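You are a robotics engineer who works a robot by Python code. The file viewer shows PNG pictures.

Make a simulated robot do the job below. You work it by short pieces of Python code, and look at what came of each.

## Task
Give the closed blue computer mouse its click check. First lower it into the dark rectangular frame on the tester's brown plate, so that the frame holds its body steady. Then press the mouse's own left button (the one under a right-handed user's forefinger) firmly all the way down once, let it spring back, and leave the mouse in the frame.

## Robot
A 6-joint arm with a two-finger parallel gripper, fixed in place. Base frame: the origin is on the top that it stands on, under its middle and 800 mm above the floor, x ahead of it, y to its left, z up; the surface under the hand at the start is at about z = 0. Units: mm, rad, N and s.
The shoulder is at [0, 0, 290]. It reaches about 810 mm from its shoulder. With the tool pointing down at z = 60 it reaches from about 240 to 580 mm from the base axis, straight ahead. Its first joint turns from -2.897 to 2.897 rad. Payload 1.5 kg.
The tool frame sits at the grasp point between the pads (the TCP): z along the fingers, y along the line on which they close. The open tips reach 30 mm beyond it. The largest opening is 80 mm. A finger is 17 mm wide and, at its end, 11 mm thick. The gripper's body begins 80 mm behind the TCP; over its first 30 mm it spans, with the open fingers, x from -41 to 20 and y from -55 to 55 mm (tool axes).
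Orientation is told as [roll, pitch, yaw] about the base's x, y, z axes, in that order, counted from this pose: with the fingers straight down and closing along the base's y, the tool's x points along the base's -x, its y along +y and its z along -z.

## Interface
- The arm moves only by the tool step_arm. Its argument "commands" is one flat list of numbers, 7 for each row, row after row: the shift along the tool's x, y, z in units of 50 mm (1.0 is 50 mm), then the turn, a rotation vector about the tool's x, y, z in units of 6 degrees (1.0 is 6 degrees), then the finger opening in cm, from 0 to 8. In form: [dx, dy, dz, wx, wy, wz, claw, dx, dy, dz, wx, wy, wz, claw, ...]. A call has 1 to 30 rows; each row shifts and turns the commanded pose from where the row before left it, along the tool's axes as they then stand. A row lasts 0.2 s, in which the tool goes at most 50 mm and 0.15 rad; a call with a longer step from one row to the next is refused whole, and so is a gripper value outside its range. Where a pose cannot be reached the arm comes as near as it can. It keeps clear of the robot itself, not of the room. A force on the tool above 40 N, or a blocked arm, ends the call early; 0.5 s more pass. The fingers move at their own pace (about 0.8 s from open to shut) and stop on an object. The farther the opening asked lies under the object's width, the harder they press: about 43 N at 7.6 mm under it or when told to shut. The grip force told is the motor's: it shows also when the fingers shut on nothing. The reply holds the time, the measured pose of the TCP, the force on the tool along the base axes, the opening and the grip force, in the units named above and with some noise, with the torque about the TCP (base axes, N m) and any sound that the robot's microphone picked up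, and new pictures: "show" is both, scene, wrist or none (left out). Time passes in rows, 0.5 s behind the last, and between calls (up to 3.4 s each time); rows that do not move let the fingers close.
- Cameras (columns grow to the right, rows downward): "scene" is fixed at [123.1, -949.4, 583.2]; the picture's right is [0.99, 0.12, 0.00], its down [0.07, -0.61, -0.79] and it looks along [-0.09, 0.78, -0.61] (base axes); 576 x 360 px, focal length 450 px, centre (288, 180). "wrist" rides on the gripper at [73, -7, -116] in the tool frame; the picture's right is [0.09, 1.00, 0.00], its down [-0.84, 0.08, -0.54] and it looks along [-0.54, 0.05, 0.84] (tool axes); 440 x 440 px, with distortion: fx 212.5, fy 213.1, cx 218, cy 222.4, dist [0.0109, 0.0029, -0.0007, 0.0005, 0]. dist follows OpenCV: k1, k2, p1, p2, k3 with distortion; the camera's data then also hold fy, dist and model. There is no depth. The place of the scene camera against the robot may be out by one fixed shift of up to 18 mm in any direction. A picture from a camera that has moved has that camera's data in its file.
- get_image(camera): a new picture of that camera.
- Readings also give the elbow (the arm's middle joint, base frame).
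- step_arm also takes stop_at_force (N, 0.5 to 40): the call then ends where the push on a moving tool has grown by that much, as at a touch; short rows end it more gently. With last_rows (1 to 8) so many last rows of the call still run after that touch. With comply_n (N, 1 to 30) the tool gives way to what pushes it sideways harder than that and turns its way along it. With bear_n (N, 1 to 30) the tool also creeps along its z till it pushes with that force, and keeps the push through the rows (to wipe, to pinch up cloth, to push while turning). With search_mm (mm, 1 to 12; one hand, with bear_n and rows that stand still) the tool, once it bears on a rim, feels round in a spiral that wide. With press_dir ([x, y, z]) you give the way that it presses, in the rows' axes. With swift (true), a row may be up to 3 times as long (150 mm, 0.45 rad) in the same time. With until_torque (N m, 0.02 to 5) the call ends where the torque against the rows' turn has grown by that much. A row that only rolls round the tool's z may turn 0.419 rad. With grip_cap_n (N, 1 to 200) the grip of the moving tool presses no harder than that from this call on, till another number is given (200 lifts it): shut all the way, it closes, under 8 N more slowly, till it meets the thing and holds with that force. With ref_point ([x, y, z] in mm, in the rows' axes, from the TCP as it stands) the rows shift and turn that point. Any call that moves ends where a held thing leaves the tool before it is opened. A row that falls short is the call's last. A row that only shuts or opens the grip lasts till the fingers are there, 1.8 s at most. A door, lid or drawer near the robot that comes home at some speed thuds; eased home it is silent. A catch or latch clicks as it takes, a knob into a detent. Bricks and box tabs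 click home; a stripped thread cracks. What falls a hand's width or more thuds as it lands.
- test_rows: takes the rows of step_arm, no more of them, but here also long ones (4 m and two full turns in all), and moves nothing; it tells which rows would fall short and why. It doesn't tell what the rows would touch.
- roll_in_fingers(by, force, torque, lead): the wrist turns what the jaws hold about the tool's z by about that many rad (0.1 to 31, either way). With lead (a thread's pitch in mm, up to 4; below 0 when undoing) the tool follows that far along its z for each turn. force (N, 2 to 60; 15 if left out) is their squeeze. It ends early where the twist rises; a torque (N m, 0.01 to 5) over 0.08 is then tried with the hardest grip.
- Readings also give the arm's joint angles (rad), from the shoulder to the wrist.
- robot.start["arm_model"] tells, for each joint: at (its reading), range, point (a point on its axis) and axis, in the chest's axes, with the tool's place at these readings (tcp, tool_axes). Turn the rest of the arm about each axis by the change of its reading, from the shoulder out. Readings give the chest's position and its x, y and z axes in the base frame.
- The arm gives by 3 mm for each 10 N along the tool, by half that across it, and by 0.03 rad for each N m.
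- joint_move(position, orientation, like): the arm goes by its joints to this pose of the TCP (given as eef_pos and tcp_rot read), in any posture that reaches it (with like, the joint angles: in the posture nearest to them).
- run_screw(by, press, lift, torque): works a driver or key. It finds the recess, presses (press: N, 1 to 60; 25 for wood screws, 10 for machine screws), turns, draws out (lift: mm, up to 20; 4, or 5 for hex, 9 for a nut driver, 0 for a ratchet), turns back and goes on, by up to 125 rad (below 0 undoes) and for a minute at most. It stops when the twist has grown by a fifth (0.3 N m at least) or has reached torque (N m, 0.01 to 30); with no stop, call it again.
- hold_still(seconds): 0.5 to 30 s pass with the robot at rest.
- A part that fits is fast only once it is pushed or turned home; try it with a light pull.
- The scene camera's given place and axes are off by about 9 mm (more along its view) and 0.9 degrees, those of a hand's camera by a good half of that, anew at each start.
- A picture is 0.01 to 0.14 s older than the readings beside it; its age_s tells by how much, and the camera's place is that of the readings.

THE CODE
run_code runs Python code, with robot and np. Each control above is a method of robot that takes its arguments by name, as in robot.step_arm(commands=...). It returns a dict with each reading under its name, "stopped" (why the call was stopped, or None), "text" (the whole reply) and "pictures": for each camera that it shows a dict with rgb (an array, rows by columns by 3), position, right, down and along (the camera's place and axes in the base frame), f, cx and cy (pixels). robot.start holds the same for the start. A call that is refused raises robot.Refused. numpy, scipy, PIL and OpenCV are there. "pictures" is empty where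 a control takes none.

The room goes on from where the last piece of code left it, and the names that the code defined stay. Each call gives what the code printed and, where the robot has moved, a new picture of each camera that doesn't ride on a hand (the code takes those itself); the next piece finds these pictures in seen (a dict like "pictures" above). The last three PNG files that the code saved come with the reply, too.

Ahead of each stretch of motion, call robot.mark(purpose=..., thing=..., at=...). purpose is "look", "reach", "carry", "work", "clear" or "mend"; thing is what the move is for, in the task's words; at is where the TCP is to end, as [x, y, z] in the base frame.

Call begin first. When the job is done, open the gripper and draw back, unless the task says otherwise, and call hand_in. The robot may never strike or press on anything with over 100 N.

Request:
begin()

```text
The code runs in /workdir/runs/start0.
t: 0.0
eef_pos: [-120.5, -343.4, 266.2]
tcp_rot: [0.001, 0.003, 0.001]
contact_force: [0.0, -0.1, 0.5]
moment: [0.01, -0.04, -0.03]
gripper_width: 79.9
gripper_force: 0.0
joint angles: [1.909, 0.222, 0.0, 1.761, -0.389, 1.368, -2.297]
elbow: [-28.1, -88.9, 575.4]
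chest position: [-0.7, -0.7, 290.5]
chest axes: [[1.0, 0.0004, 0.0], [-0.0004, 1.0, 0.0], [0.0, 0.0, 1.0]]
at 0 s; pictures: scene
```

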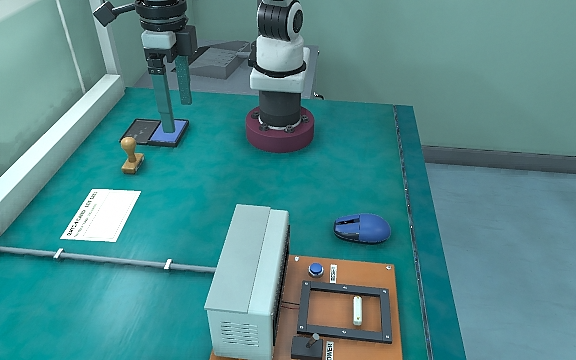

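```python
from PIL import Image
import json
print({k:v for k,v in robot.start.items() if k not in ('pictures','text')})
s=robot.get_image(camera='scene'); w=robot.get_image(camera='wrist')
print(s.keys())
S=s['pictures']['scene']; W=w['pictures']['wrist']
for p in (S,W): print({k:v for k,v in p.items() if k!='rgb'})
Image.fromarray(S['rgb']).resize((1728,1080),Image.LANCZOS).save('s.png')
Image.fromarray(S['rgb']).crop((270,190,440,360)).resize((1190,1190),Image.LANCZOS).save('sc.png')
Image.fromarray(W['rgb']).resize((880,880),Image.LANCZOS).save('w.png')
```

```text
{'stopped': None, 't': 0.0, 'eef_pos': [-120.5, -343.4, 266.2], 'tcp_rot': [0.001, 0.003, 0.001], 'contact_force': [0.0, -0.1, 0.5], 'moment': [0.01, -0.04, -0.03], 'gripper_width': 79.9, 'gripper_force': 0.0, 'joint angles': [1.909, 0.222, 0.0, 1.761, -0.389, 1.368, -2.297], 'elbow': [-28.1, -88.9, 575.4], 'chest position': [-0.7, -0.7, 290.5], 'chest axes': [[1.0, 0.0004, 0.0], [-0.0004, 1.0, 0.0], [0.0, 0.0, 1.0]], 'arm_model': {'at': [1.90974, 0.22183, 0.0, 1.76051, -0.38834, 1.36886, -2.29668], 'range': [[-2.86234, 2.86234], [-1.46608, 2.05949], [0.0, 0.0], [0.03491, 2.56563], [-2.86234, 2.86234], [-2.86234, 2.86234], [-3.00197, 3.00197]], 'point': [[0.0, 0.0, -100.0], [0.0, 0.0, 0.0], [-6.6, -18.7, 87.8], [-31.7, -89.8, 286.1], [-63.0, -178.6, 277.7], [-121.0, -343.2, 201.6], [-121.1, -343.2, 131.6]], 'axis': [[0.0, 0.0, -1.0], [0.9431, -0.3325, 0.0], [0.0, 0.0, 0.0], [0.9431, -0.3325, 0.0], [-0.3048, -0.8644, -0.4], [0.647, -0.5752, -0.5006], [-0.0009, -0.0003, -1.0]], 'slides': [False, False, False, False, False, False, False], 'tcp': [-121.2, -343.2, -23.4], 'tool_axes': [[-1.0, 0.0004, 0.0009], [0.0004, 1.0, -0.0003], [-0.0009, -0.0003, -1.0]]}}
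dict_keys(['stopped', 'text', 'taken', 'pictures'])
{'position': array([ 123.1, -949.4,  583.2]), 'right': array([0.9934, 0.115 , 0.    ]), 'down': array([ 0.0706, -0.6104, -0.7889]), 'along': array([-0.0907,  0.7837, -0.6145]), 'f': 450.0, 'cx': 288.0, 'cy': 180.0, 'age_s': 0.038}
{'position': array([-193.8, -350.6,  382.4]), 'right': array([-9.200e-02,  9.958e-01, -5.000e-04]), 'down': array([0.8372, 0.0777, 0.5414]), 'along': array([ 0.5391,  0.0493, -0.8408]), 'f': 212.5, 'cx': 218.0, 'cy': 222.4, 'fy': 213.1, 'dist': array([ 0.0109,  0.0029, -0.0007,  0.0005,  0.    ]), 'model': 'radial', 'age_s': 0.047}
at 0 s; pictures: s.png, sc.png, w.png
```

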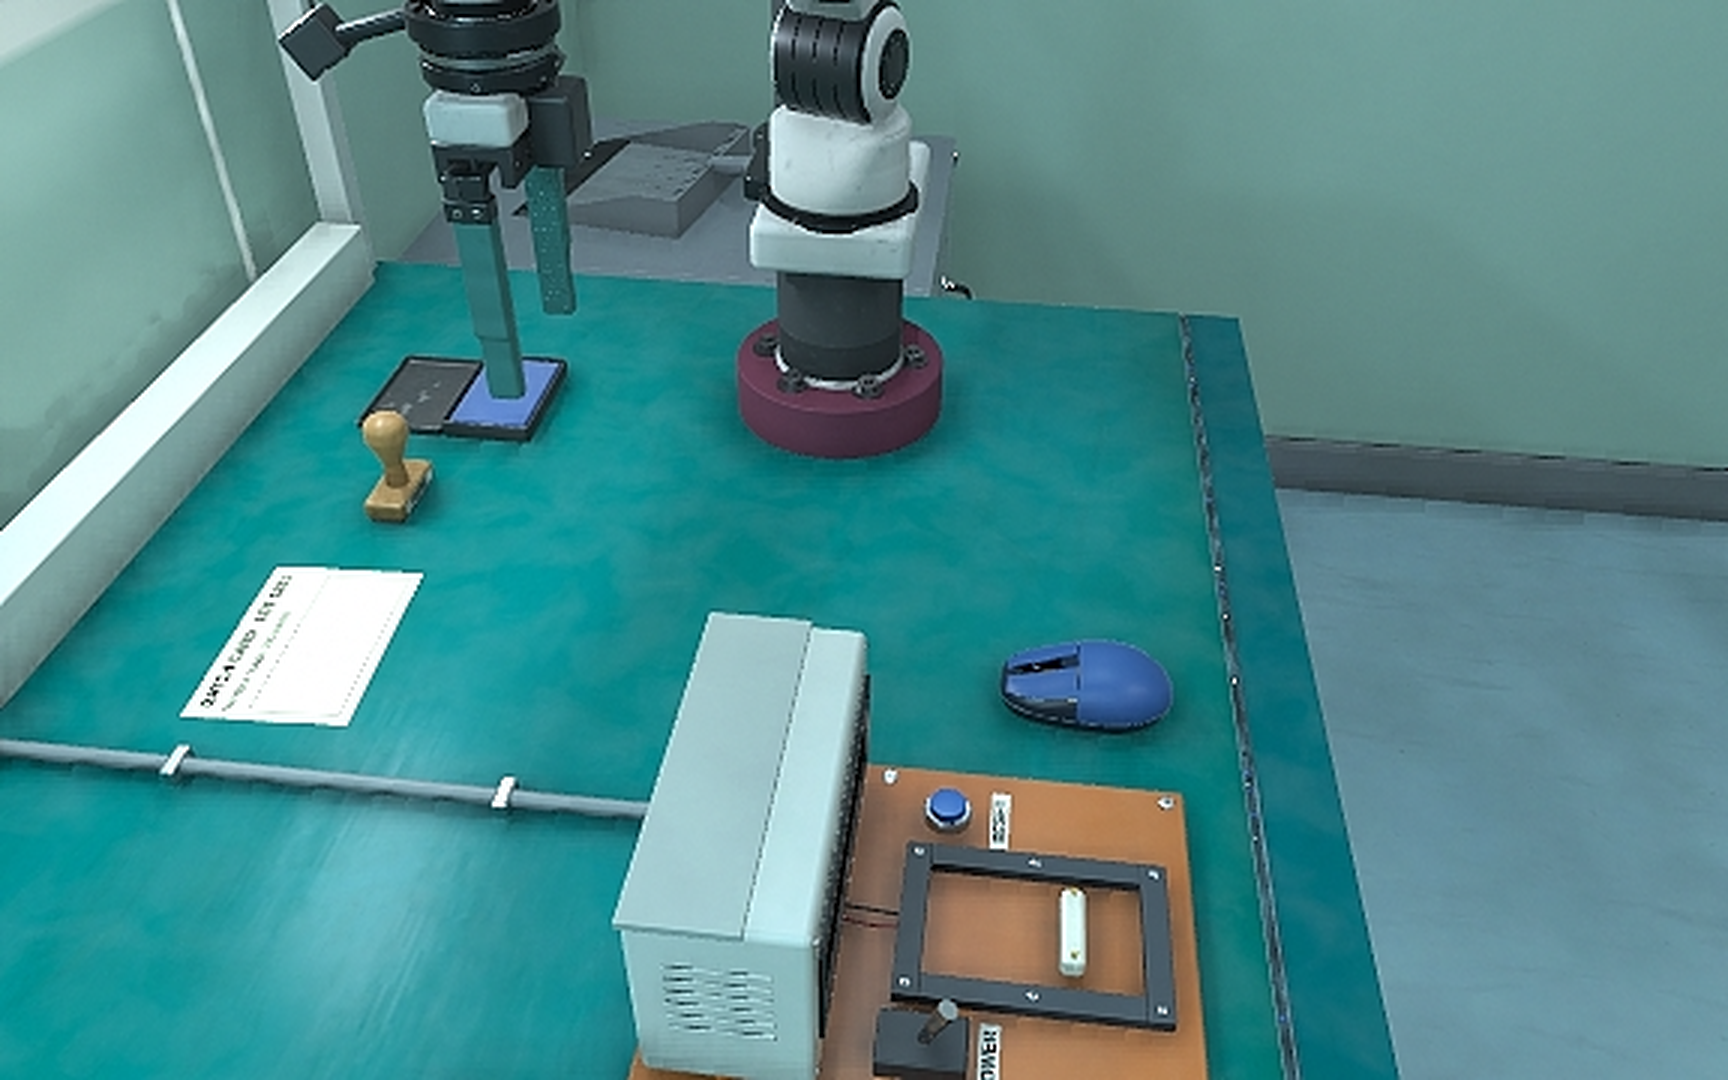

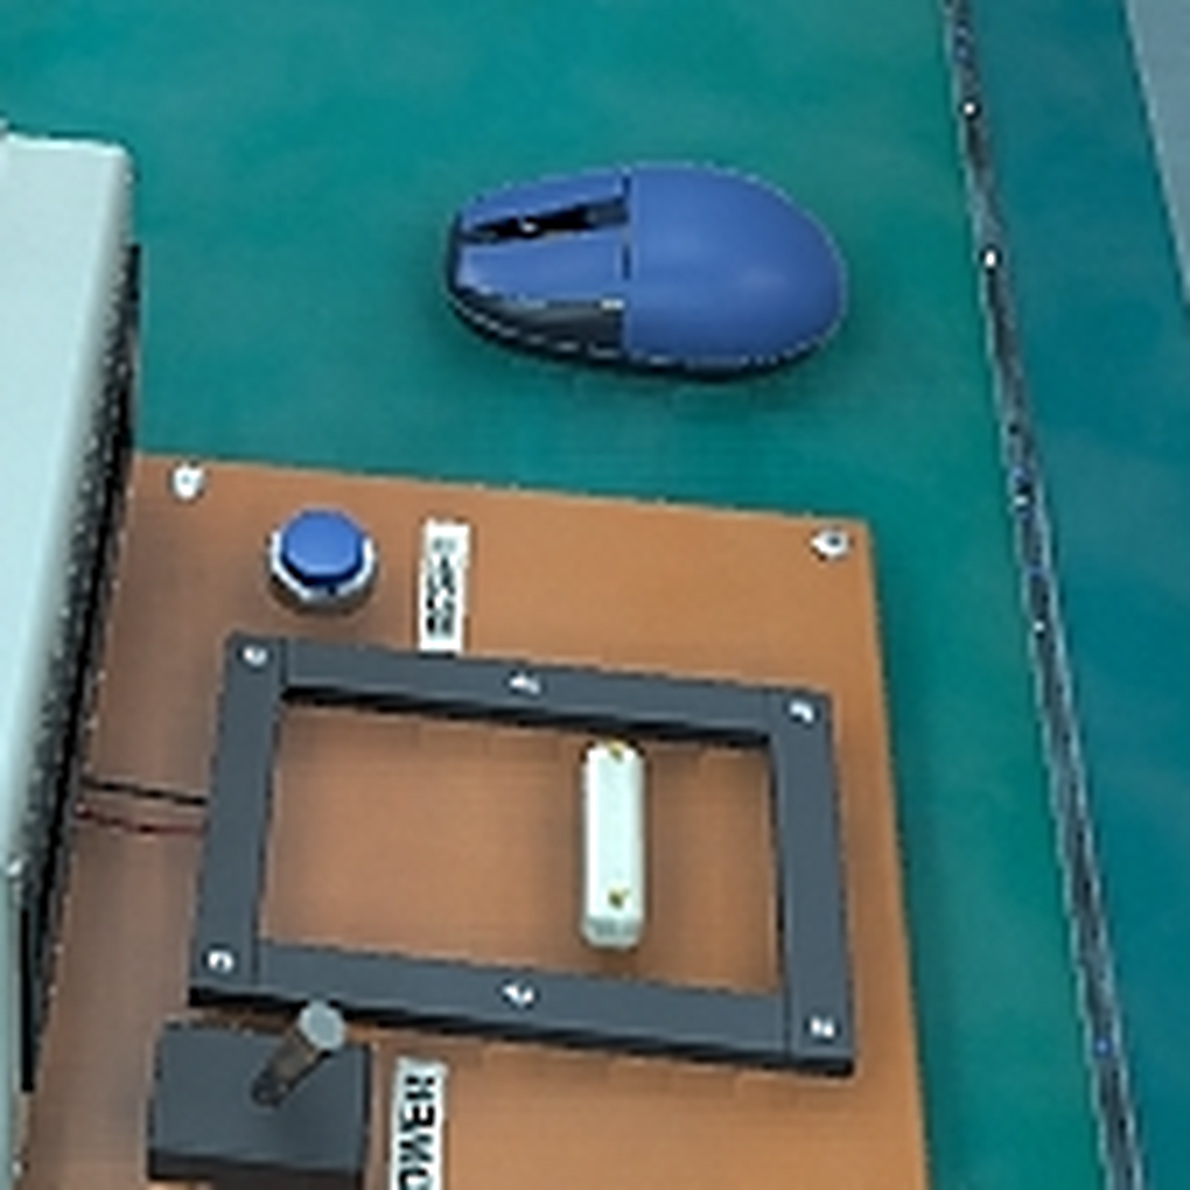

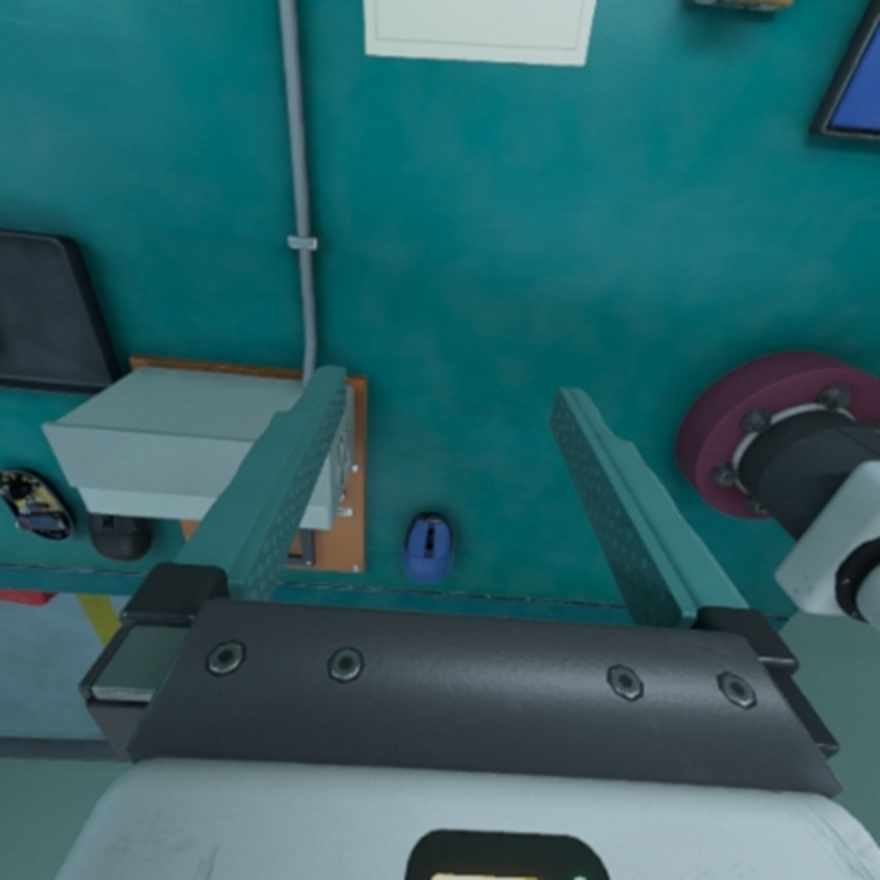

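```python
import cv2
from scipy.spatial.transform import Rotation as Rot
def ray(P,u,v):
    if 'dist' in P:
        K=np.array([[P['f'],0,P['cx']],[0,P['fy'],P['cy']],[0,0,1.]])
        x,y=cv2.undistortPoints(np.array([[[u,v]]],float),K,np.array(P['dist']))[0,0]
    else: x,y=(u-P['cx'])/P['f'],(v-P['cy'])/P['f']
    d=np.array(P['along'])+x*np.array(P['right'])+y*np.array(P['down'])
    return np.array(P['position'],float),d/np.linalg.norm(d)
def onz(P,u,v,z):
    o,d=ray(P,u,v); return o+d*(z-o[2])/d[2]
def proj(P,X):
    X=np.atleast_2d(X)-P['position']
    c=np.stack([X@P['right'],X@P['down'],X@P['along']],1)
    K=np.array([[P['f'],0,P['cx']],[0,P.get('fy',P['f']),P['cy']],[0,0,1.]])
    return cv2.projectPoints(c.astype(float),np.zeros(3),np.zeros(3),K,np.array(P.get('dist',np.zeros(5)),float))[0][:,0]
def tri(*obs):
    A=np.zeros((3,3));b=np.zeros(3);L=[]
    for P,u,v in obs:
        o,d=ray(P,u,v);M=np.eye(3)-np.outer(d,d);A+=M;b+=M@o;L.append((o,M))
    X=np.linalg.solve(A,b)
    return X.round(1),[round(float(np.linalg.norm(M@(X-o))),1) for o,M in L]
def avg(cam,n=6):
    ps=[robot.get_image(camera=cam)['pictures'][cam] for _ in range(n)]
    P=dict(ps[-1]);P['rgb']=np.mean([p['rgb'] for p in ps],0).round().astype(np.uint8)
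    for k in ('position','right','down','along'): P[k]=np.mean([p[k] for p in ps],0)
    return P
def crop(P,box,k,name,grid=10,gam=1.0):
    a=P['rgb'];a=(255*(a/255.)**gam).astype(np.uint8)
    im=np.array(Image.fromarray(a).crop(box).resize(((box[2]-box[0])*k,(box[3]-box[1])*k),Image.BICUBIC))
    if grid:
        for u in range(-(-box[0]//grid)*grid,box[2],grid):
            x=int((u-box[0]+.5)*k);cv2.line(im,(x,0),(x,8),(255,255,0),1);cv2.putText(im,str(u),(x-12,20),0,.4,(255,255,0),1)
        for v in range(-(-box[1]//grid)*grid,box[3],grid):
            y=int((v-box[1]+.5)*k);cv2.line(im,(0,y),(8,y),(255,255,0),1);cv2.putText(im,str(v),(10,y+4),0,.4,(255,255,0),1)
    Image.fromarray(im).save(name);return im
np.set_printoptions(precision=2,suppress=True)
S0=avg('scene');W0=avg('wrist')
crop(W0,(0,160,250,320),6,'w.png')
crop(S0,(320,200,400,255),16,'sm.png')
crop(S0,(190,190,410,360),7,'sc.png')
f=lambda x,y:(270+x/7-.5,190+y/7-.5)
for n,p,z in [('fr in TL',f(283,683),20),('fr in TR',f(772,733),20),('fr in BR',f(783,995),20),('fr in BL',f(258,940),20),('nose',f(447,265),12),('tail',f(846,290),12),('plate TR',f(868,522),10)]:
    print(n,onz(S0,*p,z))
print(tri((S0,*f(830,543)),(W0,357/2,568/2)))
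print(tri((S0,505/3,793/3),(W0,302/2,243/2)))
print(tri((S0,423/3,573/3),(W0,585/2,66/2)))
print(tri((S0,347/3,725/3),(W0,366/2,54/2)))
print(tri((S0,613/3,920/3),(W0,42/2,425/2)))
```

```text
fr in TL [ 105.2  -497.22   20.  ]
fr in TR [ 212.86 -498.53   20.  ]
fr in BR [ 212.14 -564.36   20.  ]
fr in BL [ 105.15 -563.77   20.  ]
nose [ 136.91 -350.74   12.  ]
tail [ 239.36 -348.18   12.  ]
plate TR [ 240.  -425.3   10. ]
(array([ 238. , -417.2,    2.8]), [8.5, 8.5])
(array([-136. , -457.5,   -1.9]), [3.5, 3.5])
(array([-266.2, -253.1,  -18.9]), [3.8, 3.8])
(array([-256.5, -406.2,  -14.5]), [2.1, 2.1])
(array([ -16.8, -618.5,  116.8]), [3.1, 3.1])
at 0 s; pictures: w.png, sm.png, sc.png
```

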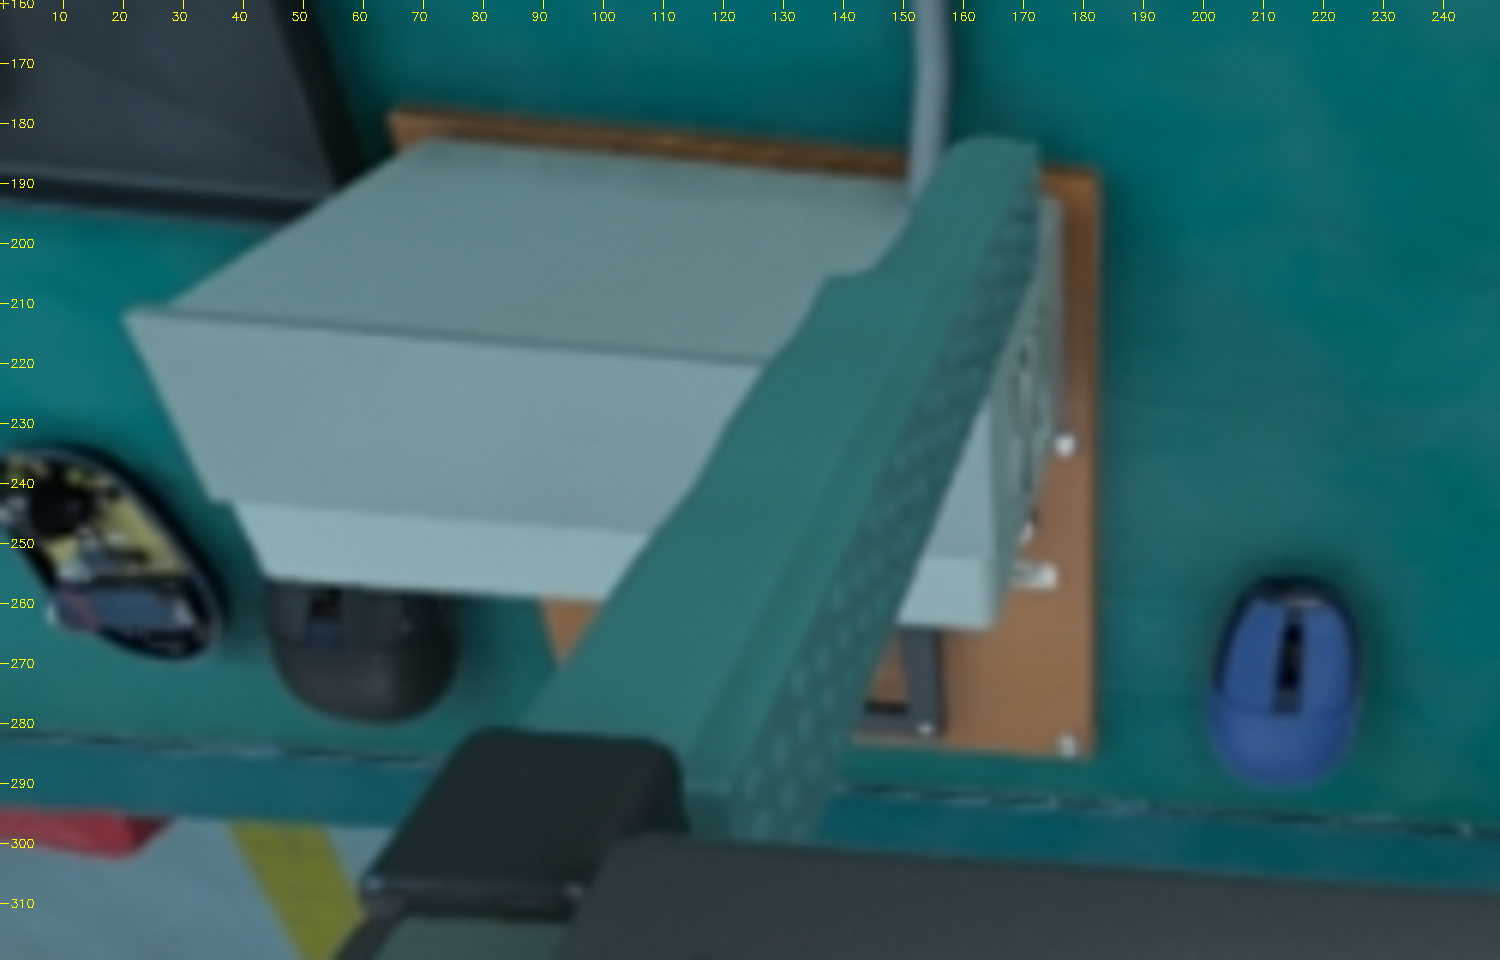

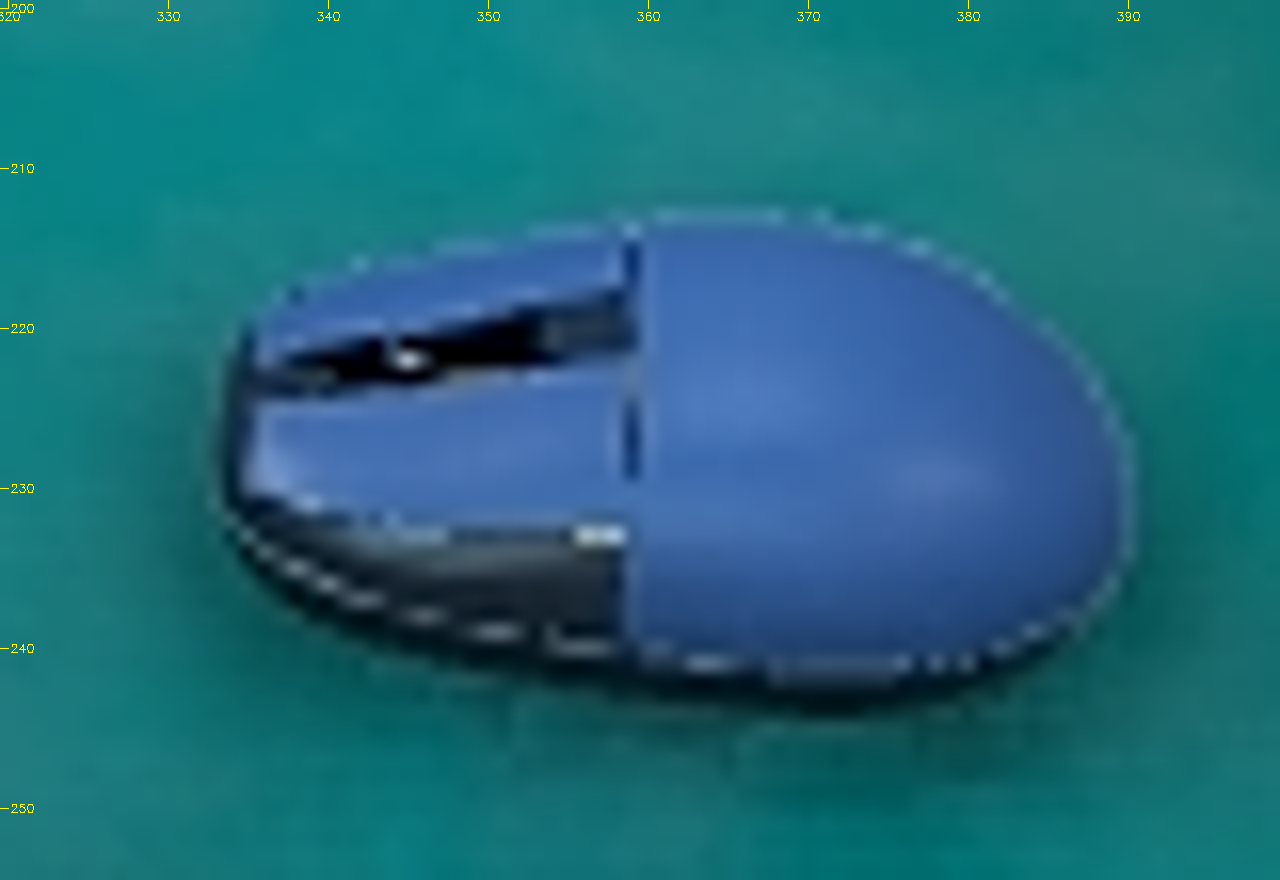

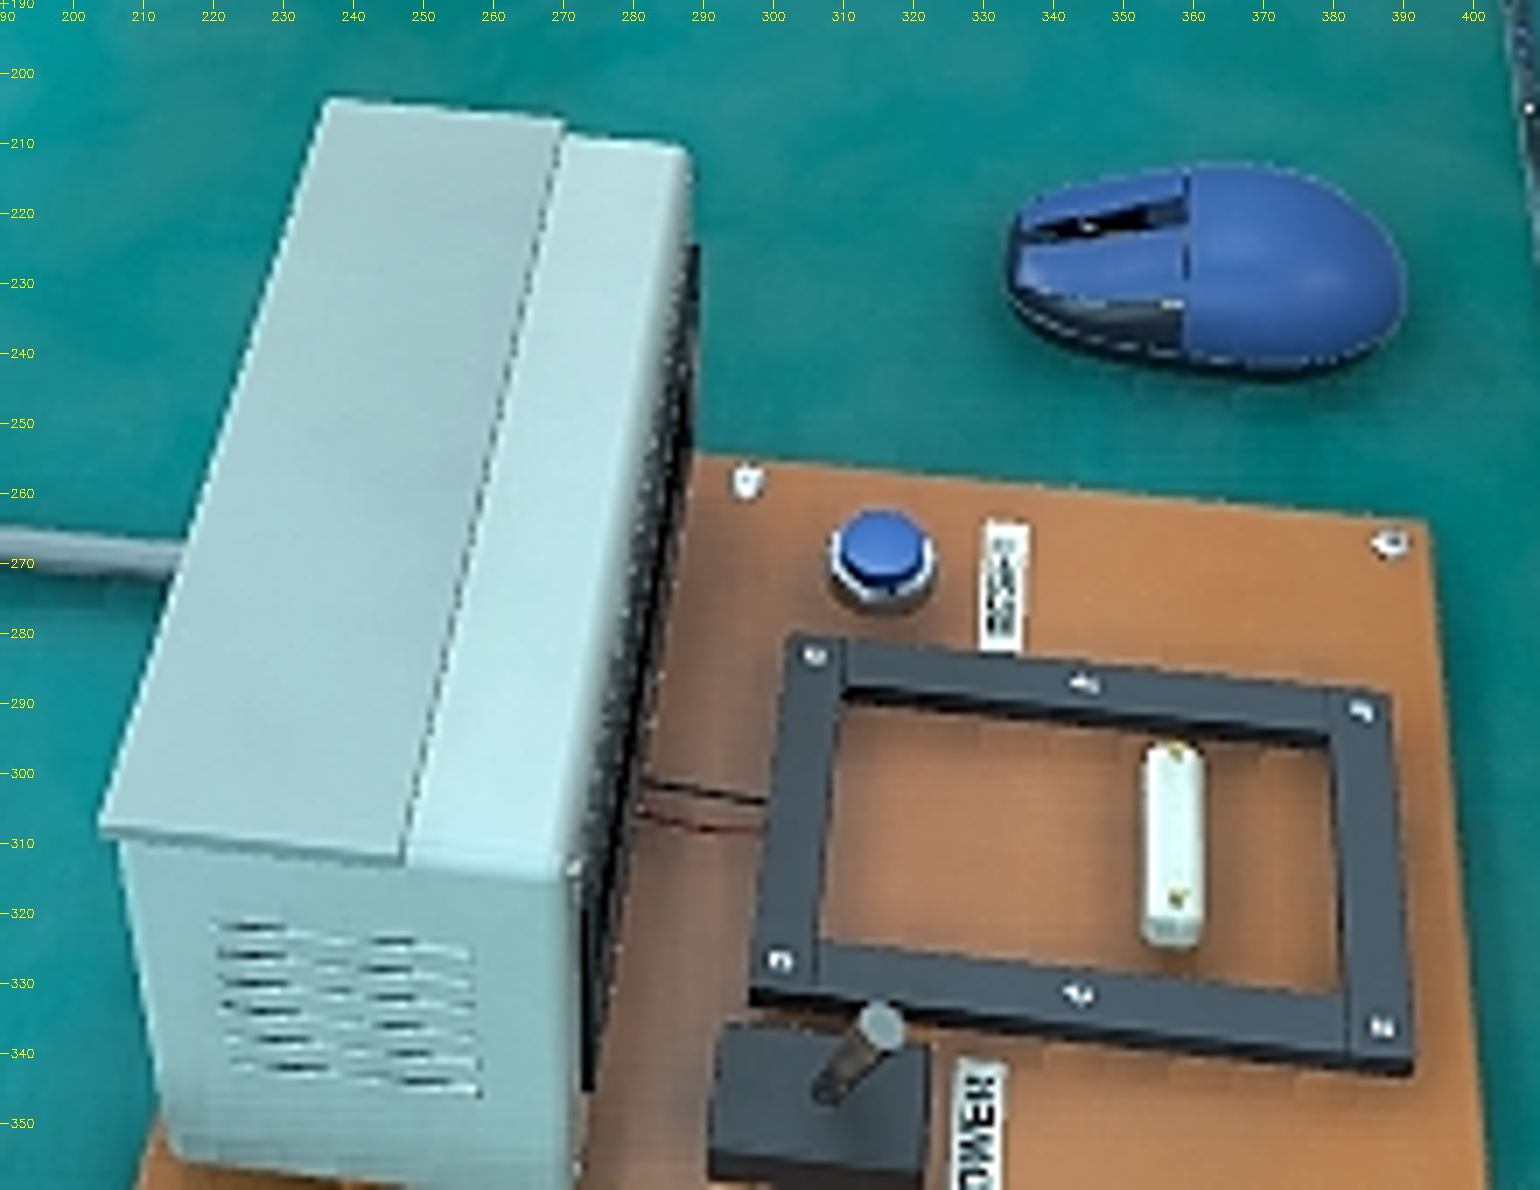

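```python
R0=np.diag([-1.,1,-1])
def Rof(rpy): return Rot.from_euler('xyz',rpy).as_matrix()@R0
def rows_for(p0,r0,pts,claws):
    # pts: list of (pos,rpy)
    out=[];p=np.array(p0,float);R=Rof(r0)
    for (q,r),c in zip(pts,claws):
        Rn=Rof(r);d=R.T@(np.array(q)-p)/50;wv=Rot.from_matrix(R.T@Rn).as_rotvec()/np.radians(6)
        out+=list(d)+list(wv)+[c];p=np.array(q,float);R=Rn
    return [float(x) for x in out]
def line(p0,r0,p1,r1,n,smooth=True):
    t=np.arange(1,n+1)/n
    if smooth: t=0.5-0.5*np.cos(np.pi*t)
    return [(np.array(p0)+(np.array(p1)-p0)*s,np.array(r0)+(np.array(r1)-r0)*s) for s in t]
def rep(r):
    print({k:v for k,v in r.items() if k not in('pictures','text','chest position','chest axes','elbow')})
p0=np.array([-121.2,-343.2,266.6]);r0=np.zeros(3)
pts=[((190,-345,140),r0),((192,-345,38),r0),((192,-345,110),r0),((165,-528,110),r0),((165,-528,48),r0),((120,-545,110),r0),((120,-545,60),r0)]
print(robot.test_rows(commands=rows_for(p0,r0,pts,[8]*len(pts)))['text'])
print(onz(W0,215,255.5,8),onz(W0,213,291,20),onz(W0,201,279,12),onz(W0,226,279,12))
crop(W0,(110,165,330,260),7,'w.png')
```

```text
every row is in reach
[ 137.93 -327.2     8.  ] [ 246.92 -322.96   20.  ] [ 214.75 -355.77   12.  ] [ 208.95 -293.55   12.  ]
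at 0 s; pictures: scene, w.png
```

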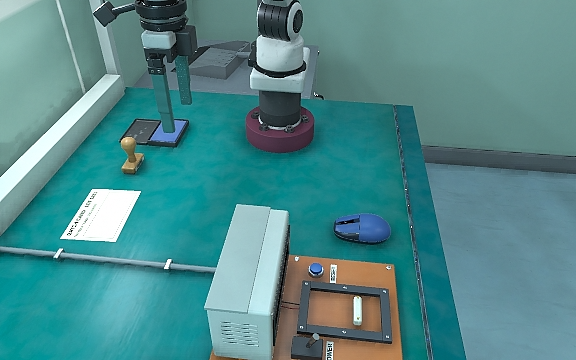

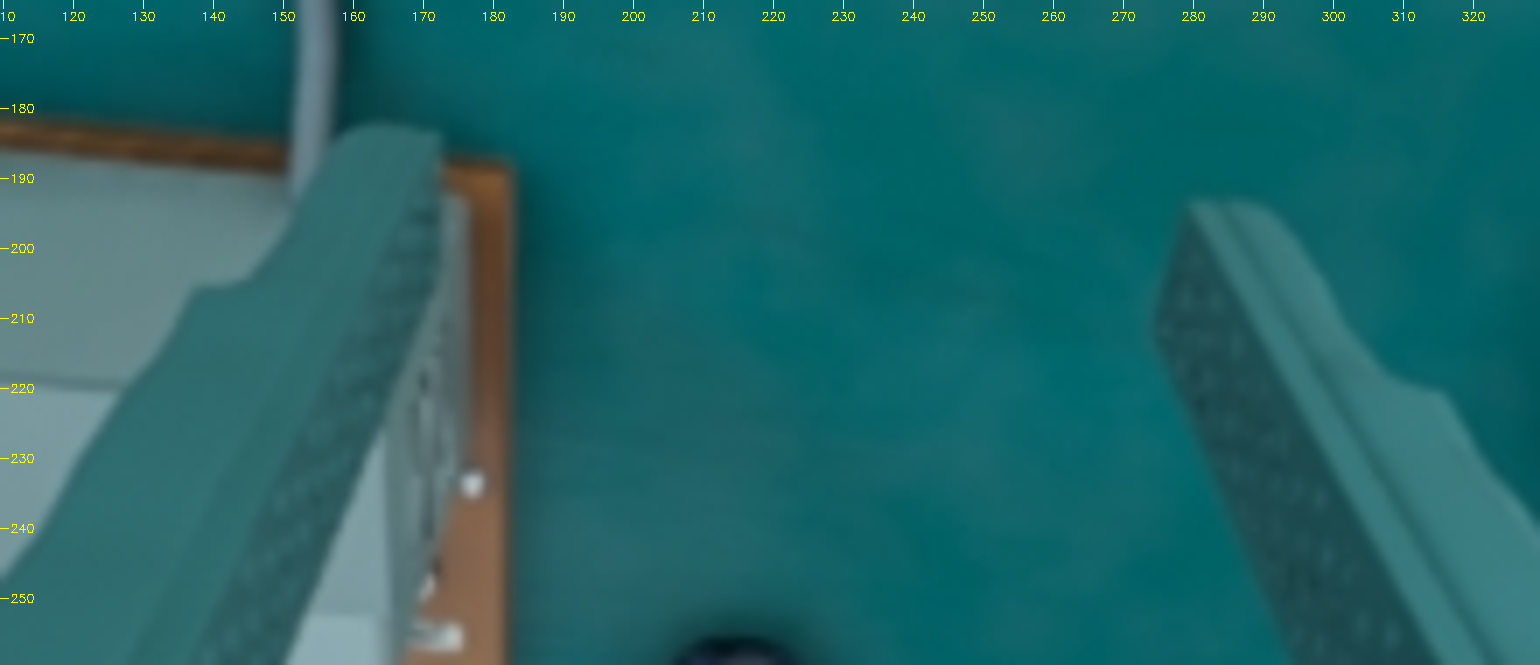

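```python
for t in [(8.5,-40,30),(8.5,40,30),(-8.5,40,30)]:
    print(t,proj(W0,p0+R0@np.array(t)))
print({k:v for k,v in W0.items() if k!='rgb'})
cur=[p0.copy(),r0.copy()]
def go(pts,claw,**kw):
    cl=claw if hasattr(claw,'__len__') else [claw]*len(pts)
    r=robot.step_arm(commands=rows_for(cur[0],cur[1],pts,cl),**kw)
    cur[0]=np.array(pts[-1][0],float);cur[1]=np.array(pts[-1][1],float)
    rep(r);return r
tgt=np.array([195,-338,140.])
robot.mark(purpose='reach',thing='blue computer mouse',at=list(tgt))
r=go(line(cur[0],cur[1],tgt,np.zeros(3),12),8)
W1=avg('wrist');S1=avg('scene')
print({k:v for k,v in W1.items() if k!='rgb'})
crop(W1,(0,0,440,440),3,'w.png',20)
```

```text
(8.5, -40, 30) [[165.65 184.25]]
(8.5, 40, 30) [[273.22 193.5 ]]
(-8.5, 40, 30) [[268.22 213.09]]
{'position': array([-193.8, -350.6,  382.4]), 'right': array([-0.09,  1.  , -0.  ]), 'down': array([0.84, 0.08, 0.54]), 'along': array([ 0.54,  0.05, -0.84]), 'f': 212.5, 'cx': 218.0, 'cy': 222.4, 'fy': 213.1, 'dist': array([ 0.01,  0.  , -0.  ,  0.  ,  0.  ]), 'model': 'radial', 'age_s': 0.047}
{'stopped': None, 't': 2.9, 'eef_pos': [194.8, -337.7, 139.9], 'tcp_rot': [0.001, 0.003, 0.001], 'contact_force': [0.3, 0.4, 0.4], 'moment': [0.02, 0.02, -0.04], 'gripper_width': 79.9, 'gripper_force': 0.1, 'joint angles': [1.047, 0.499, 0.0, 1.848, -0.248, 0.929, -1.292], "joints allow a turn about the tool's z of": [4.189, -1.571]}
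{'position': array([ 121.7, -345.8,  256. ]), 'right': array([-0.09,  1.  ,  0.  ]), 'down': array([0.84, 0.08, 0.54]), 'along': array([ 0.54,  0.05, -0.84]), 'f': 212.5, 'cx': 218.0, 'cy': 222.4, 'fy': 213.1, 'dist': array([ 0.01,  0.  , -0.  ,  0.  ,  0.  ]), 'model': 'radial', 'age_s': 0.026}
at 3 s; pictures: scene, w.png
```

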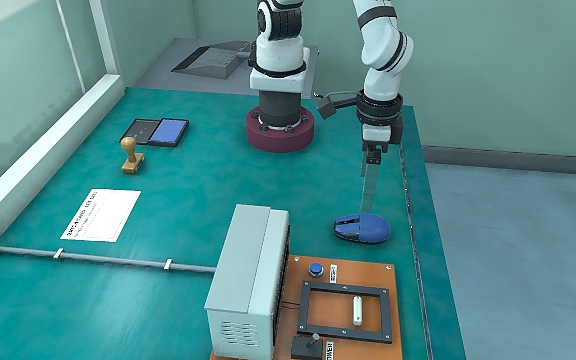

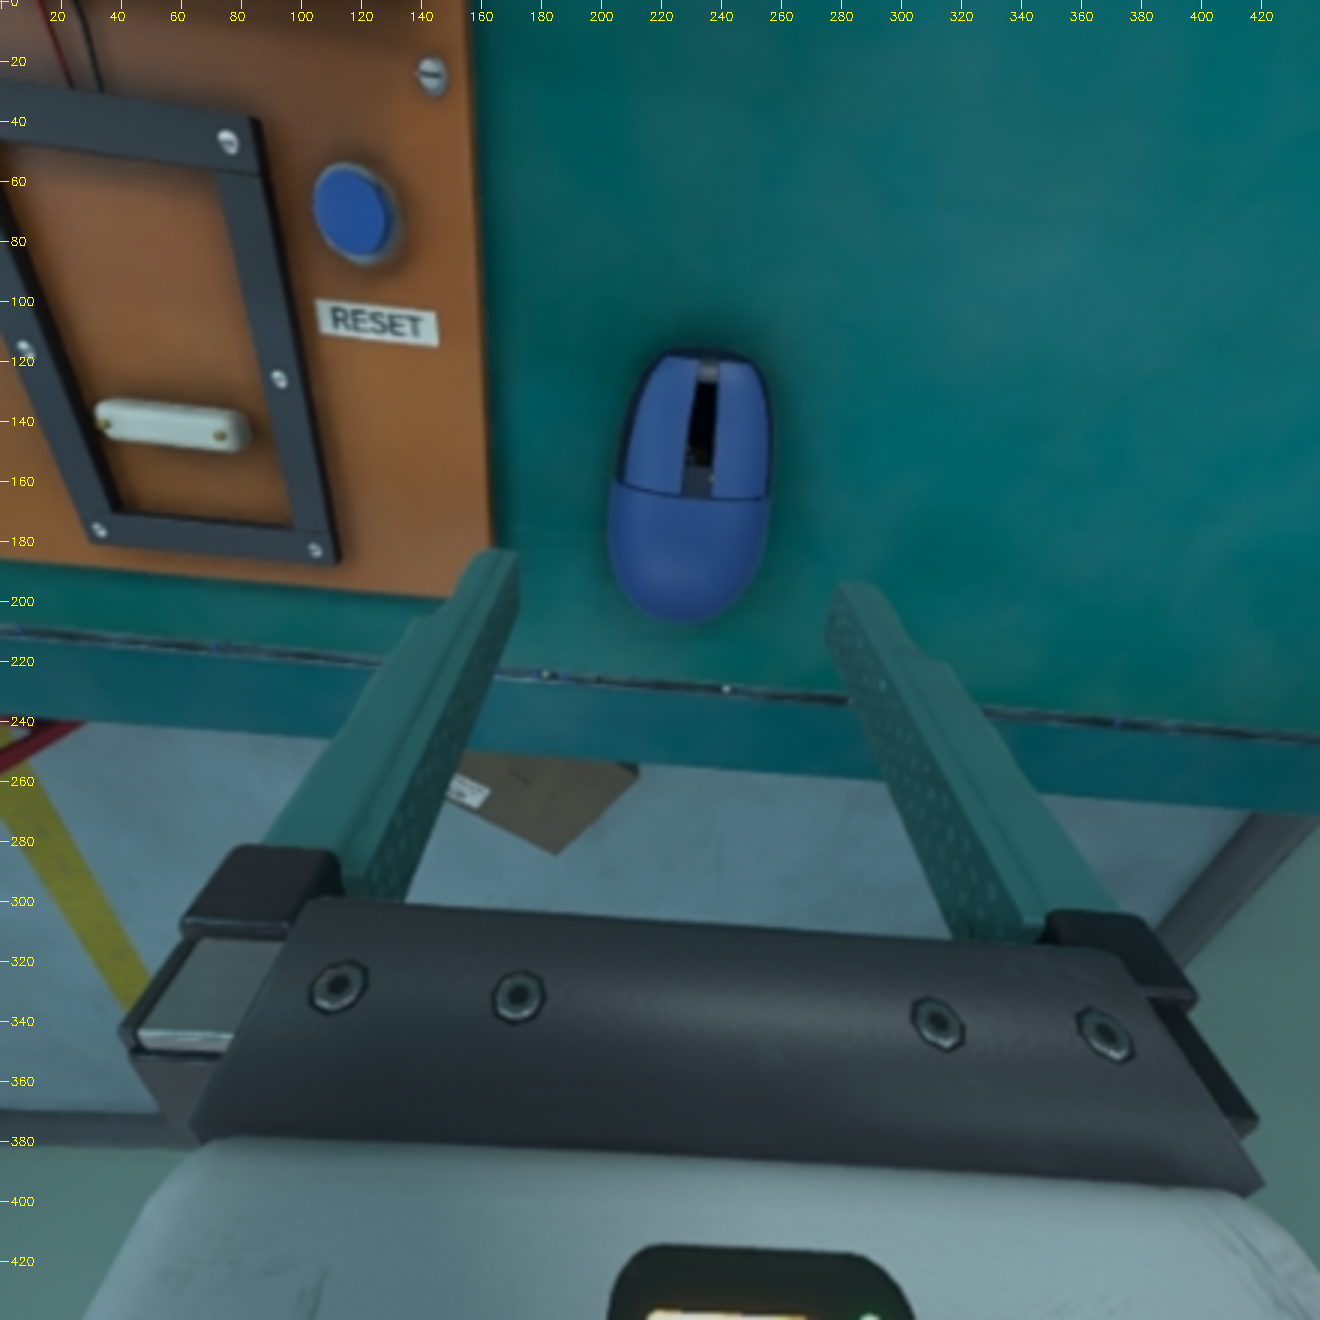

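```python
crop(W1,(0,10,180,210),7,'a.png',10,0.7)
crop(W1,(185,105,295,220),12,'b.png',10,0.6)
crop(S1,(300,80,420,250),8,'c.png',10,0.8)
```

```text
at 3 s; pictures: a.png, b.png, c.png
```

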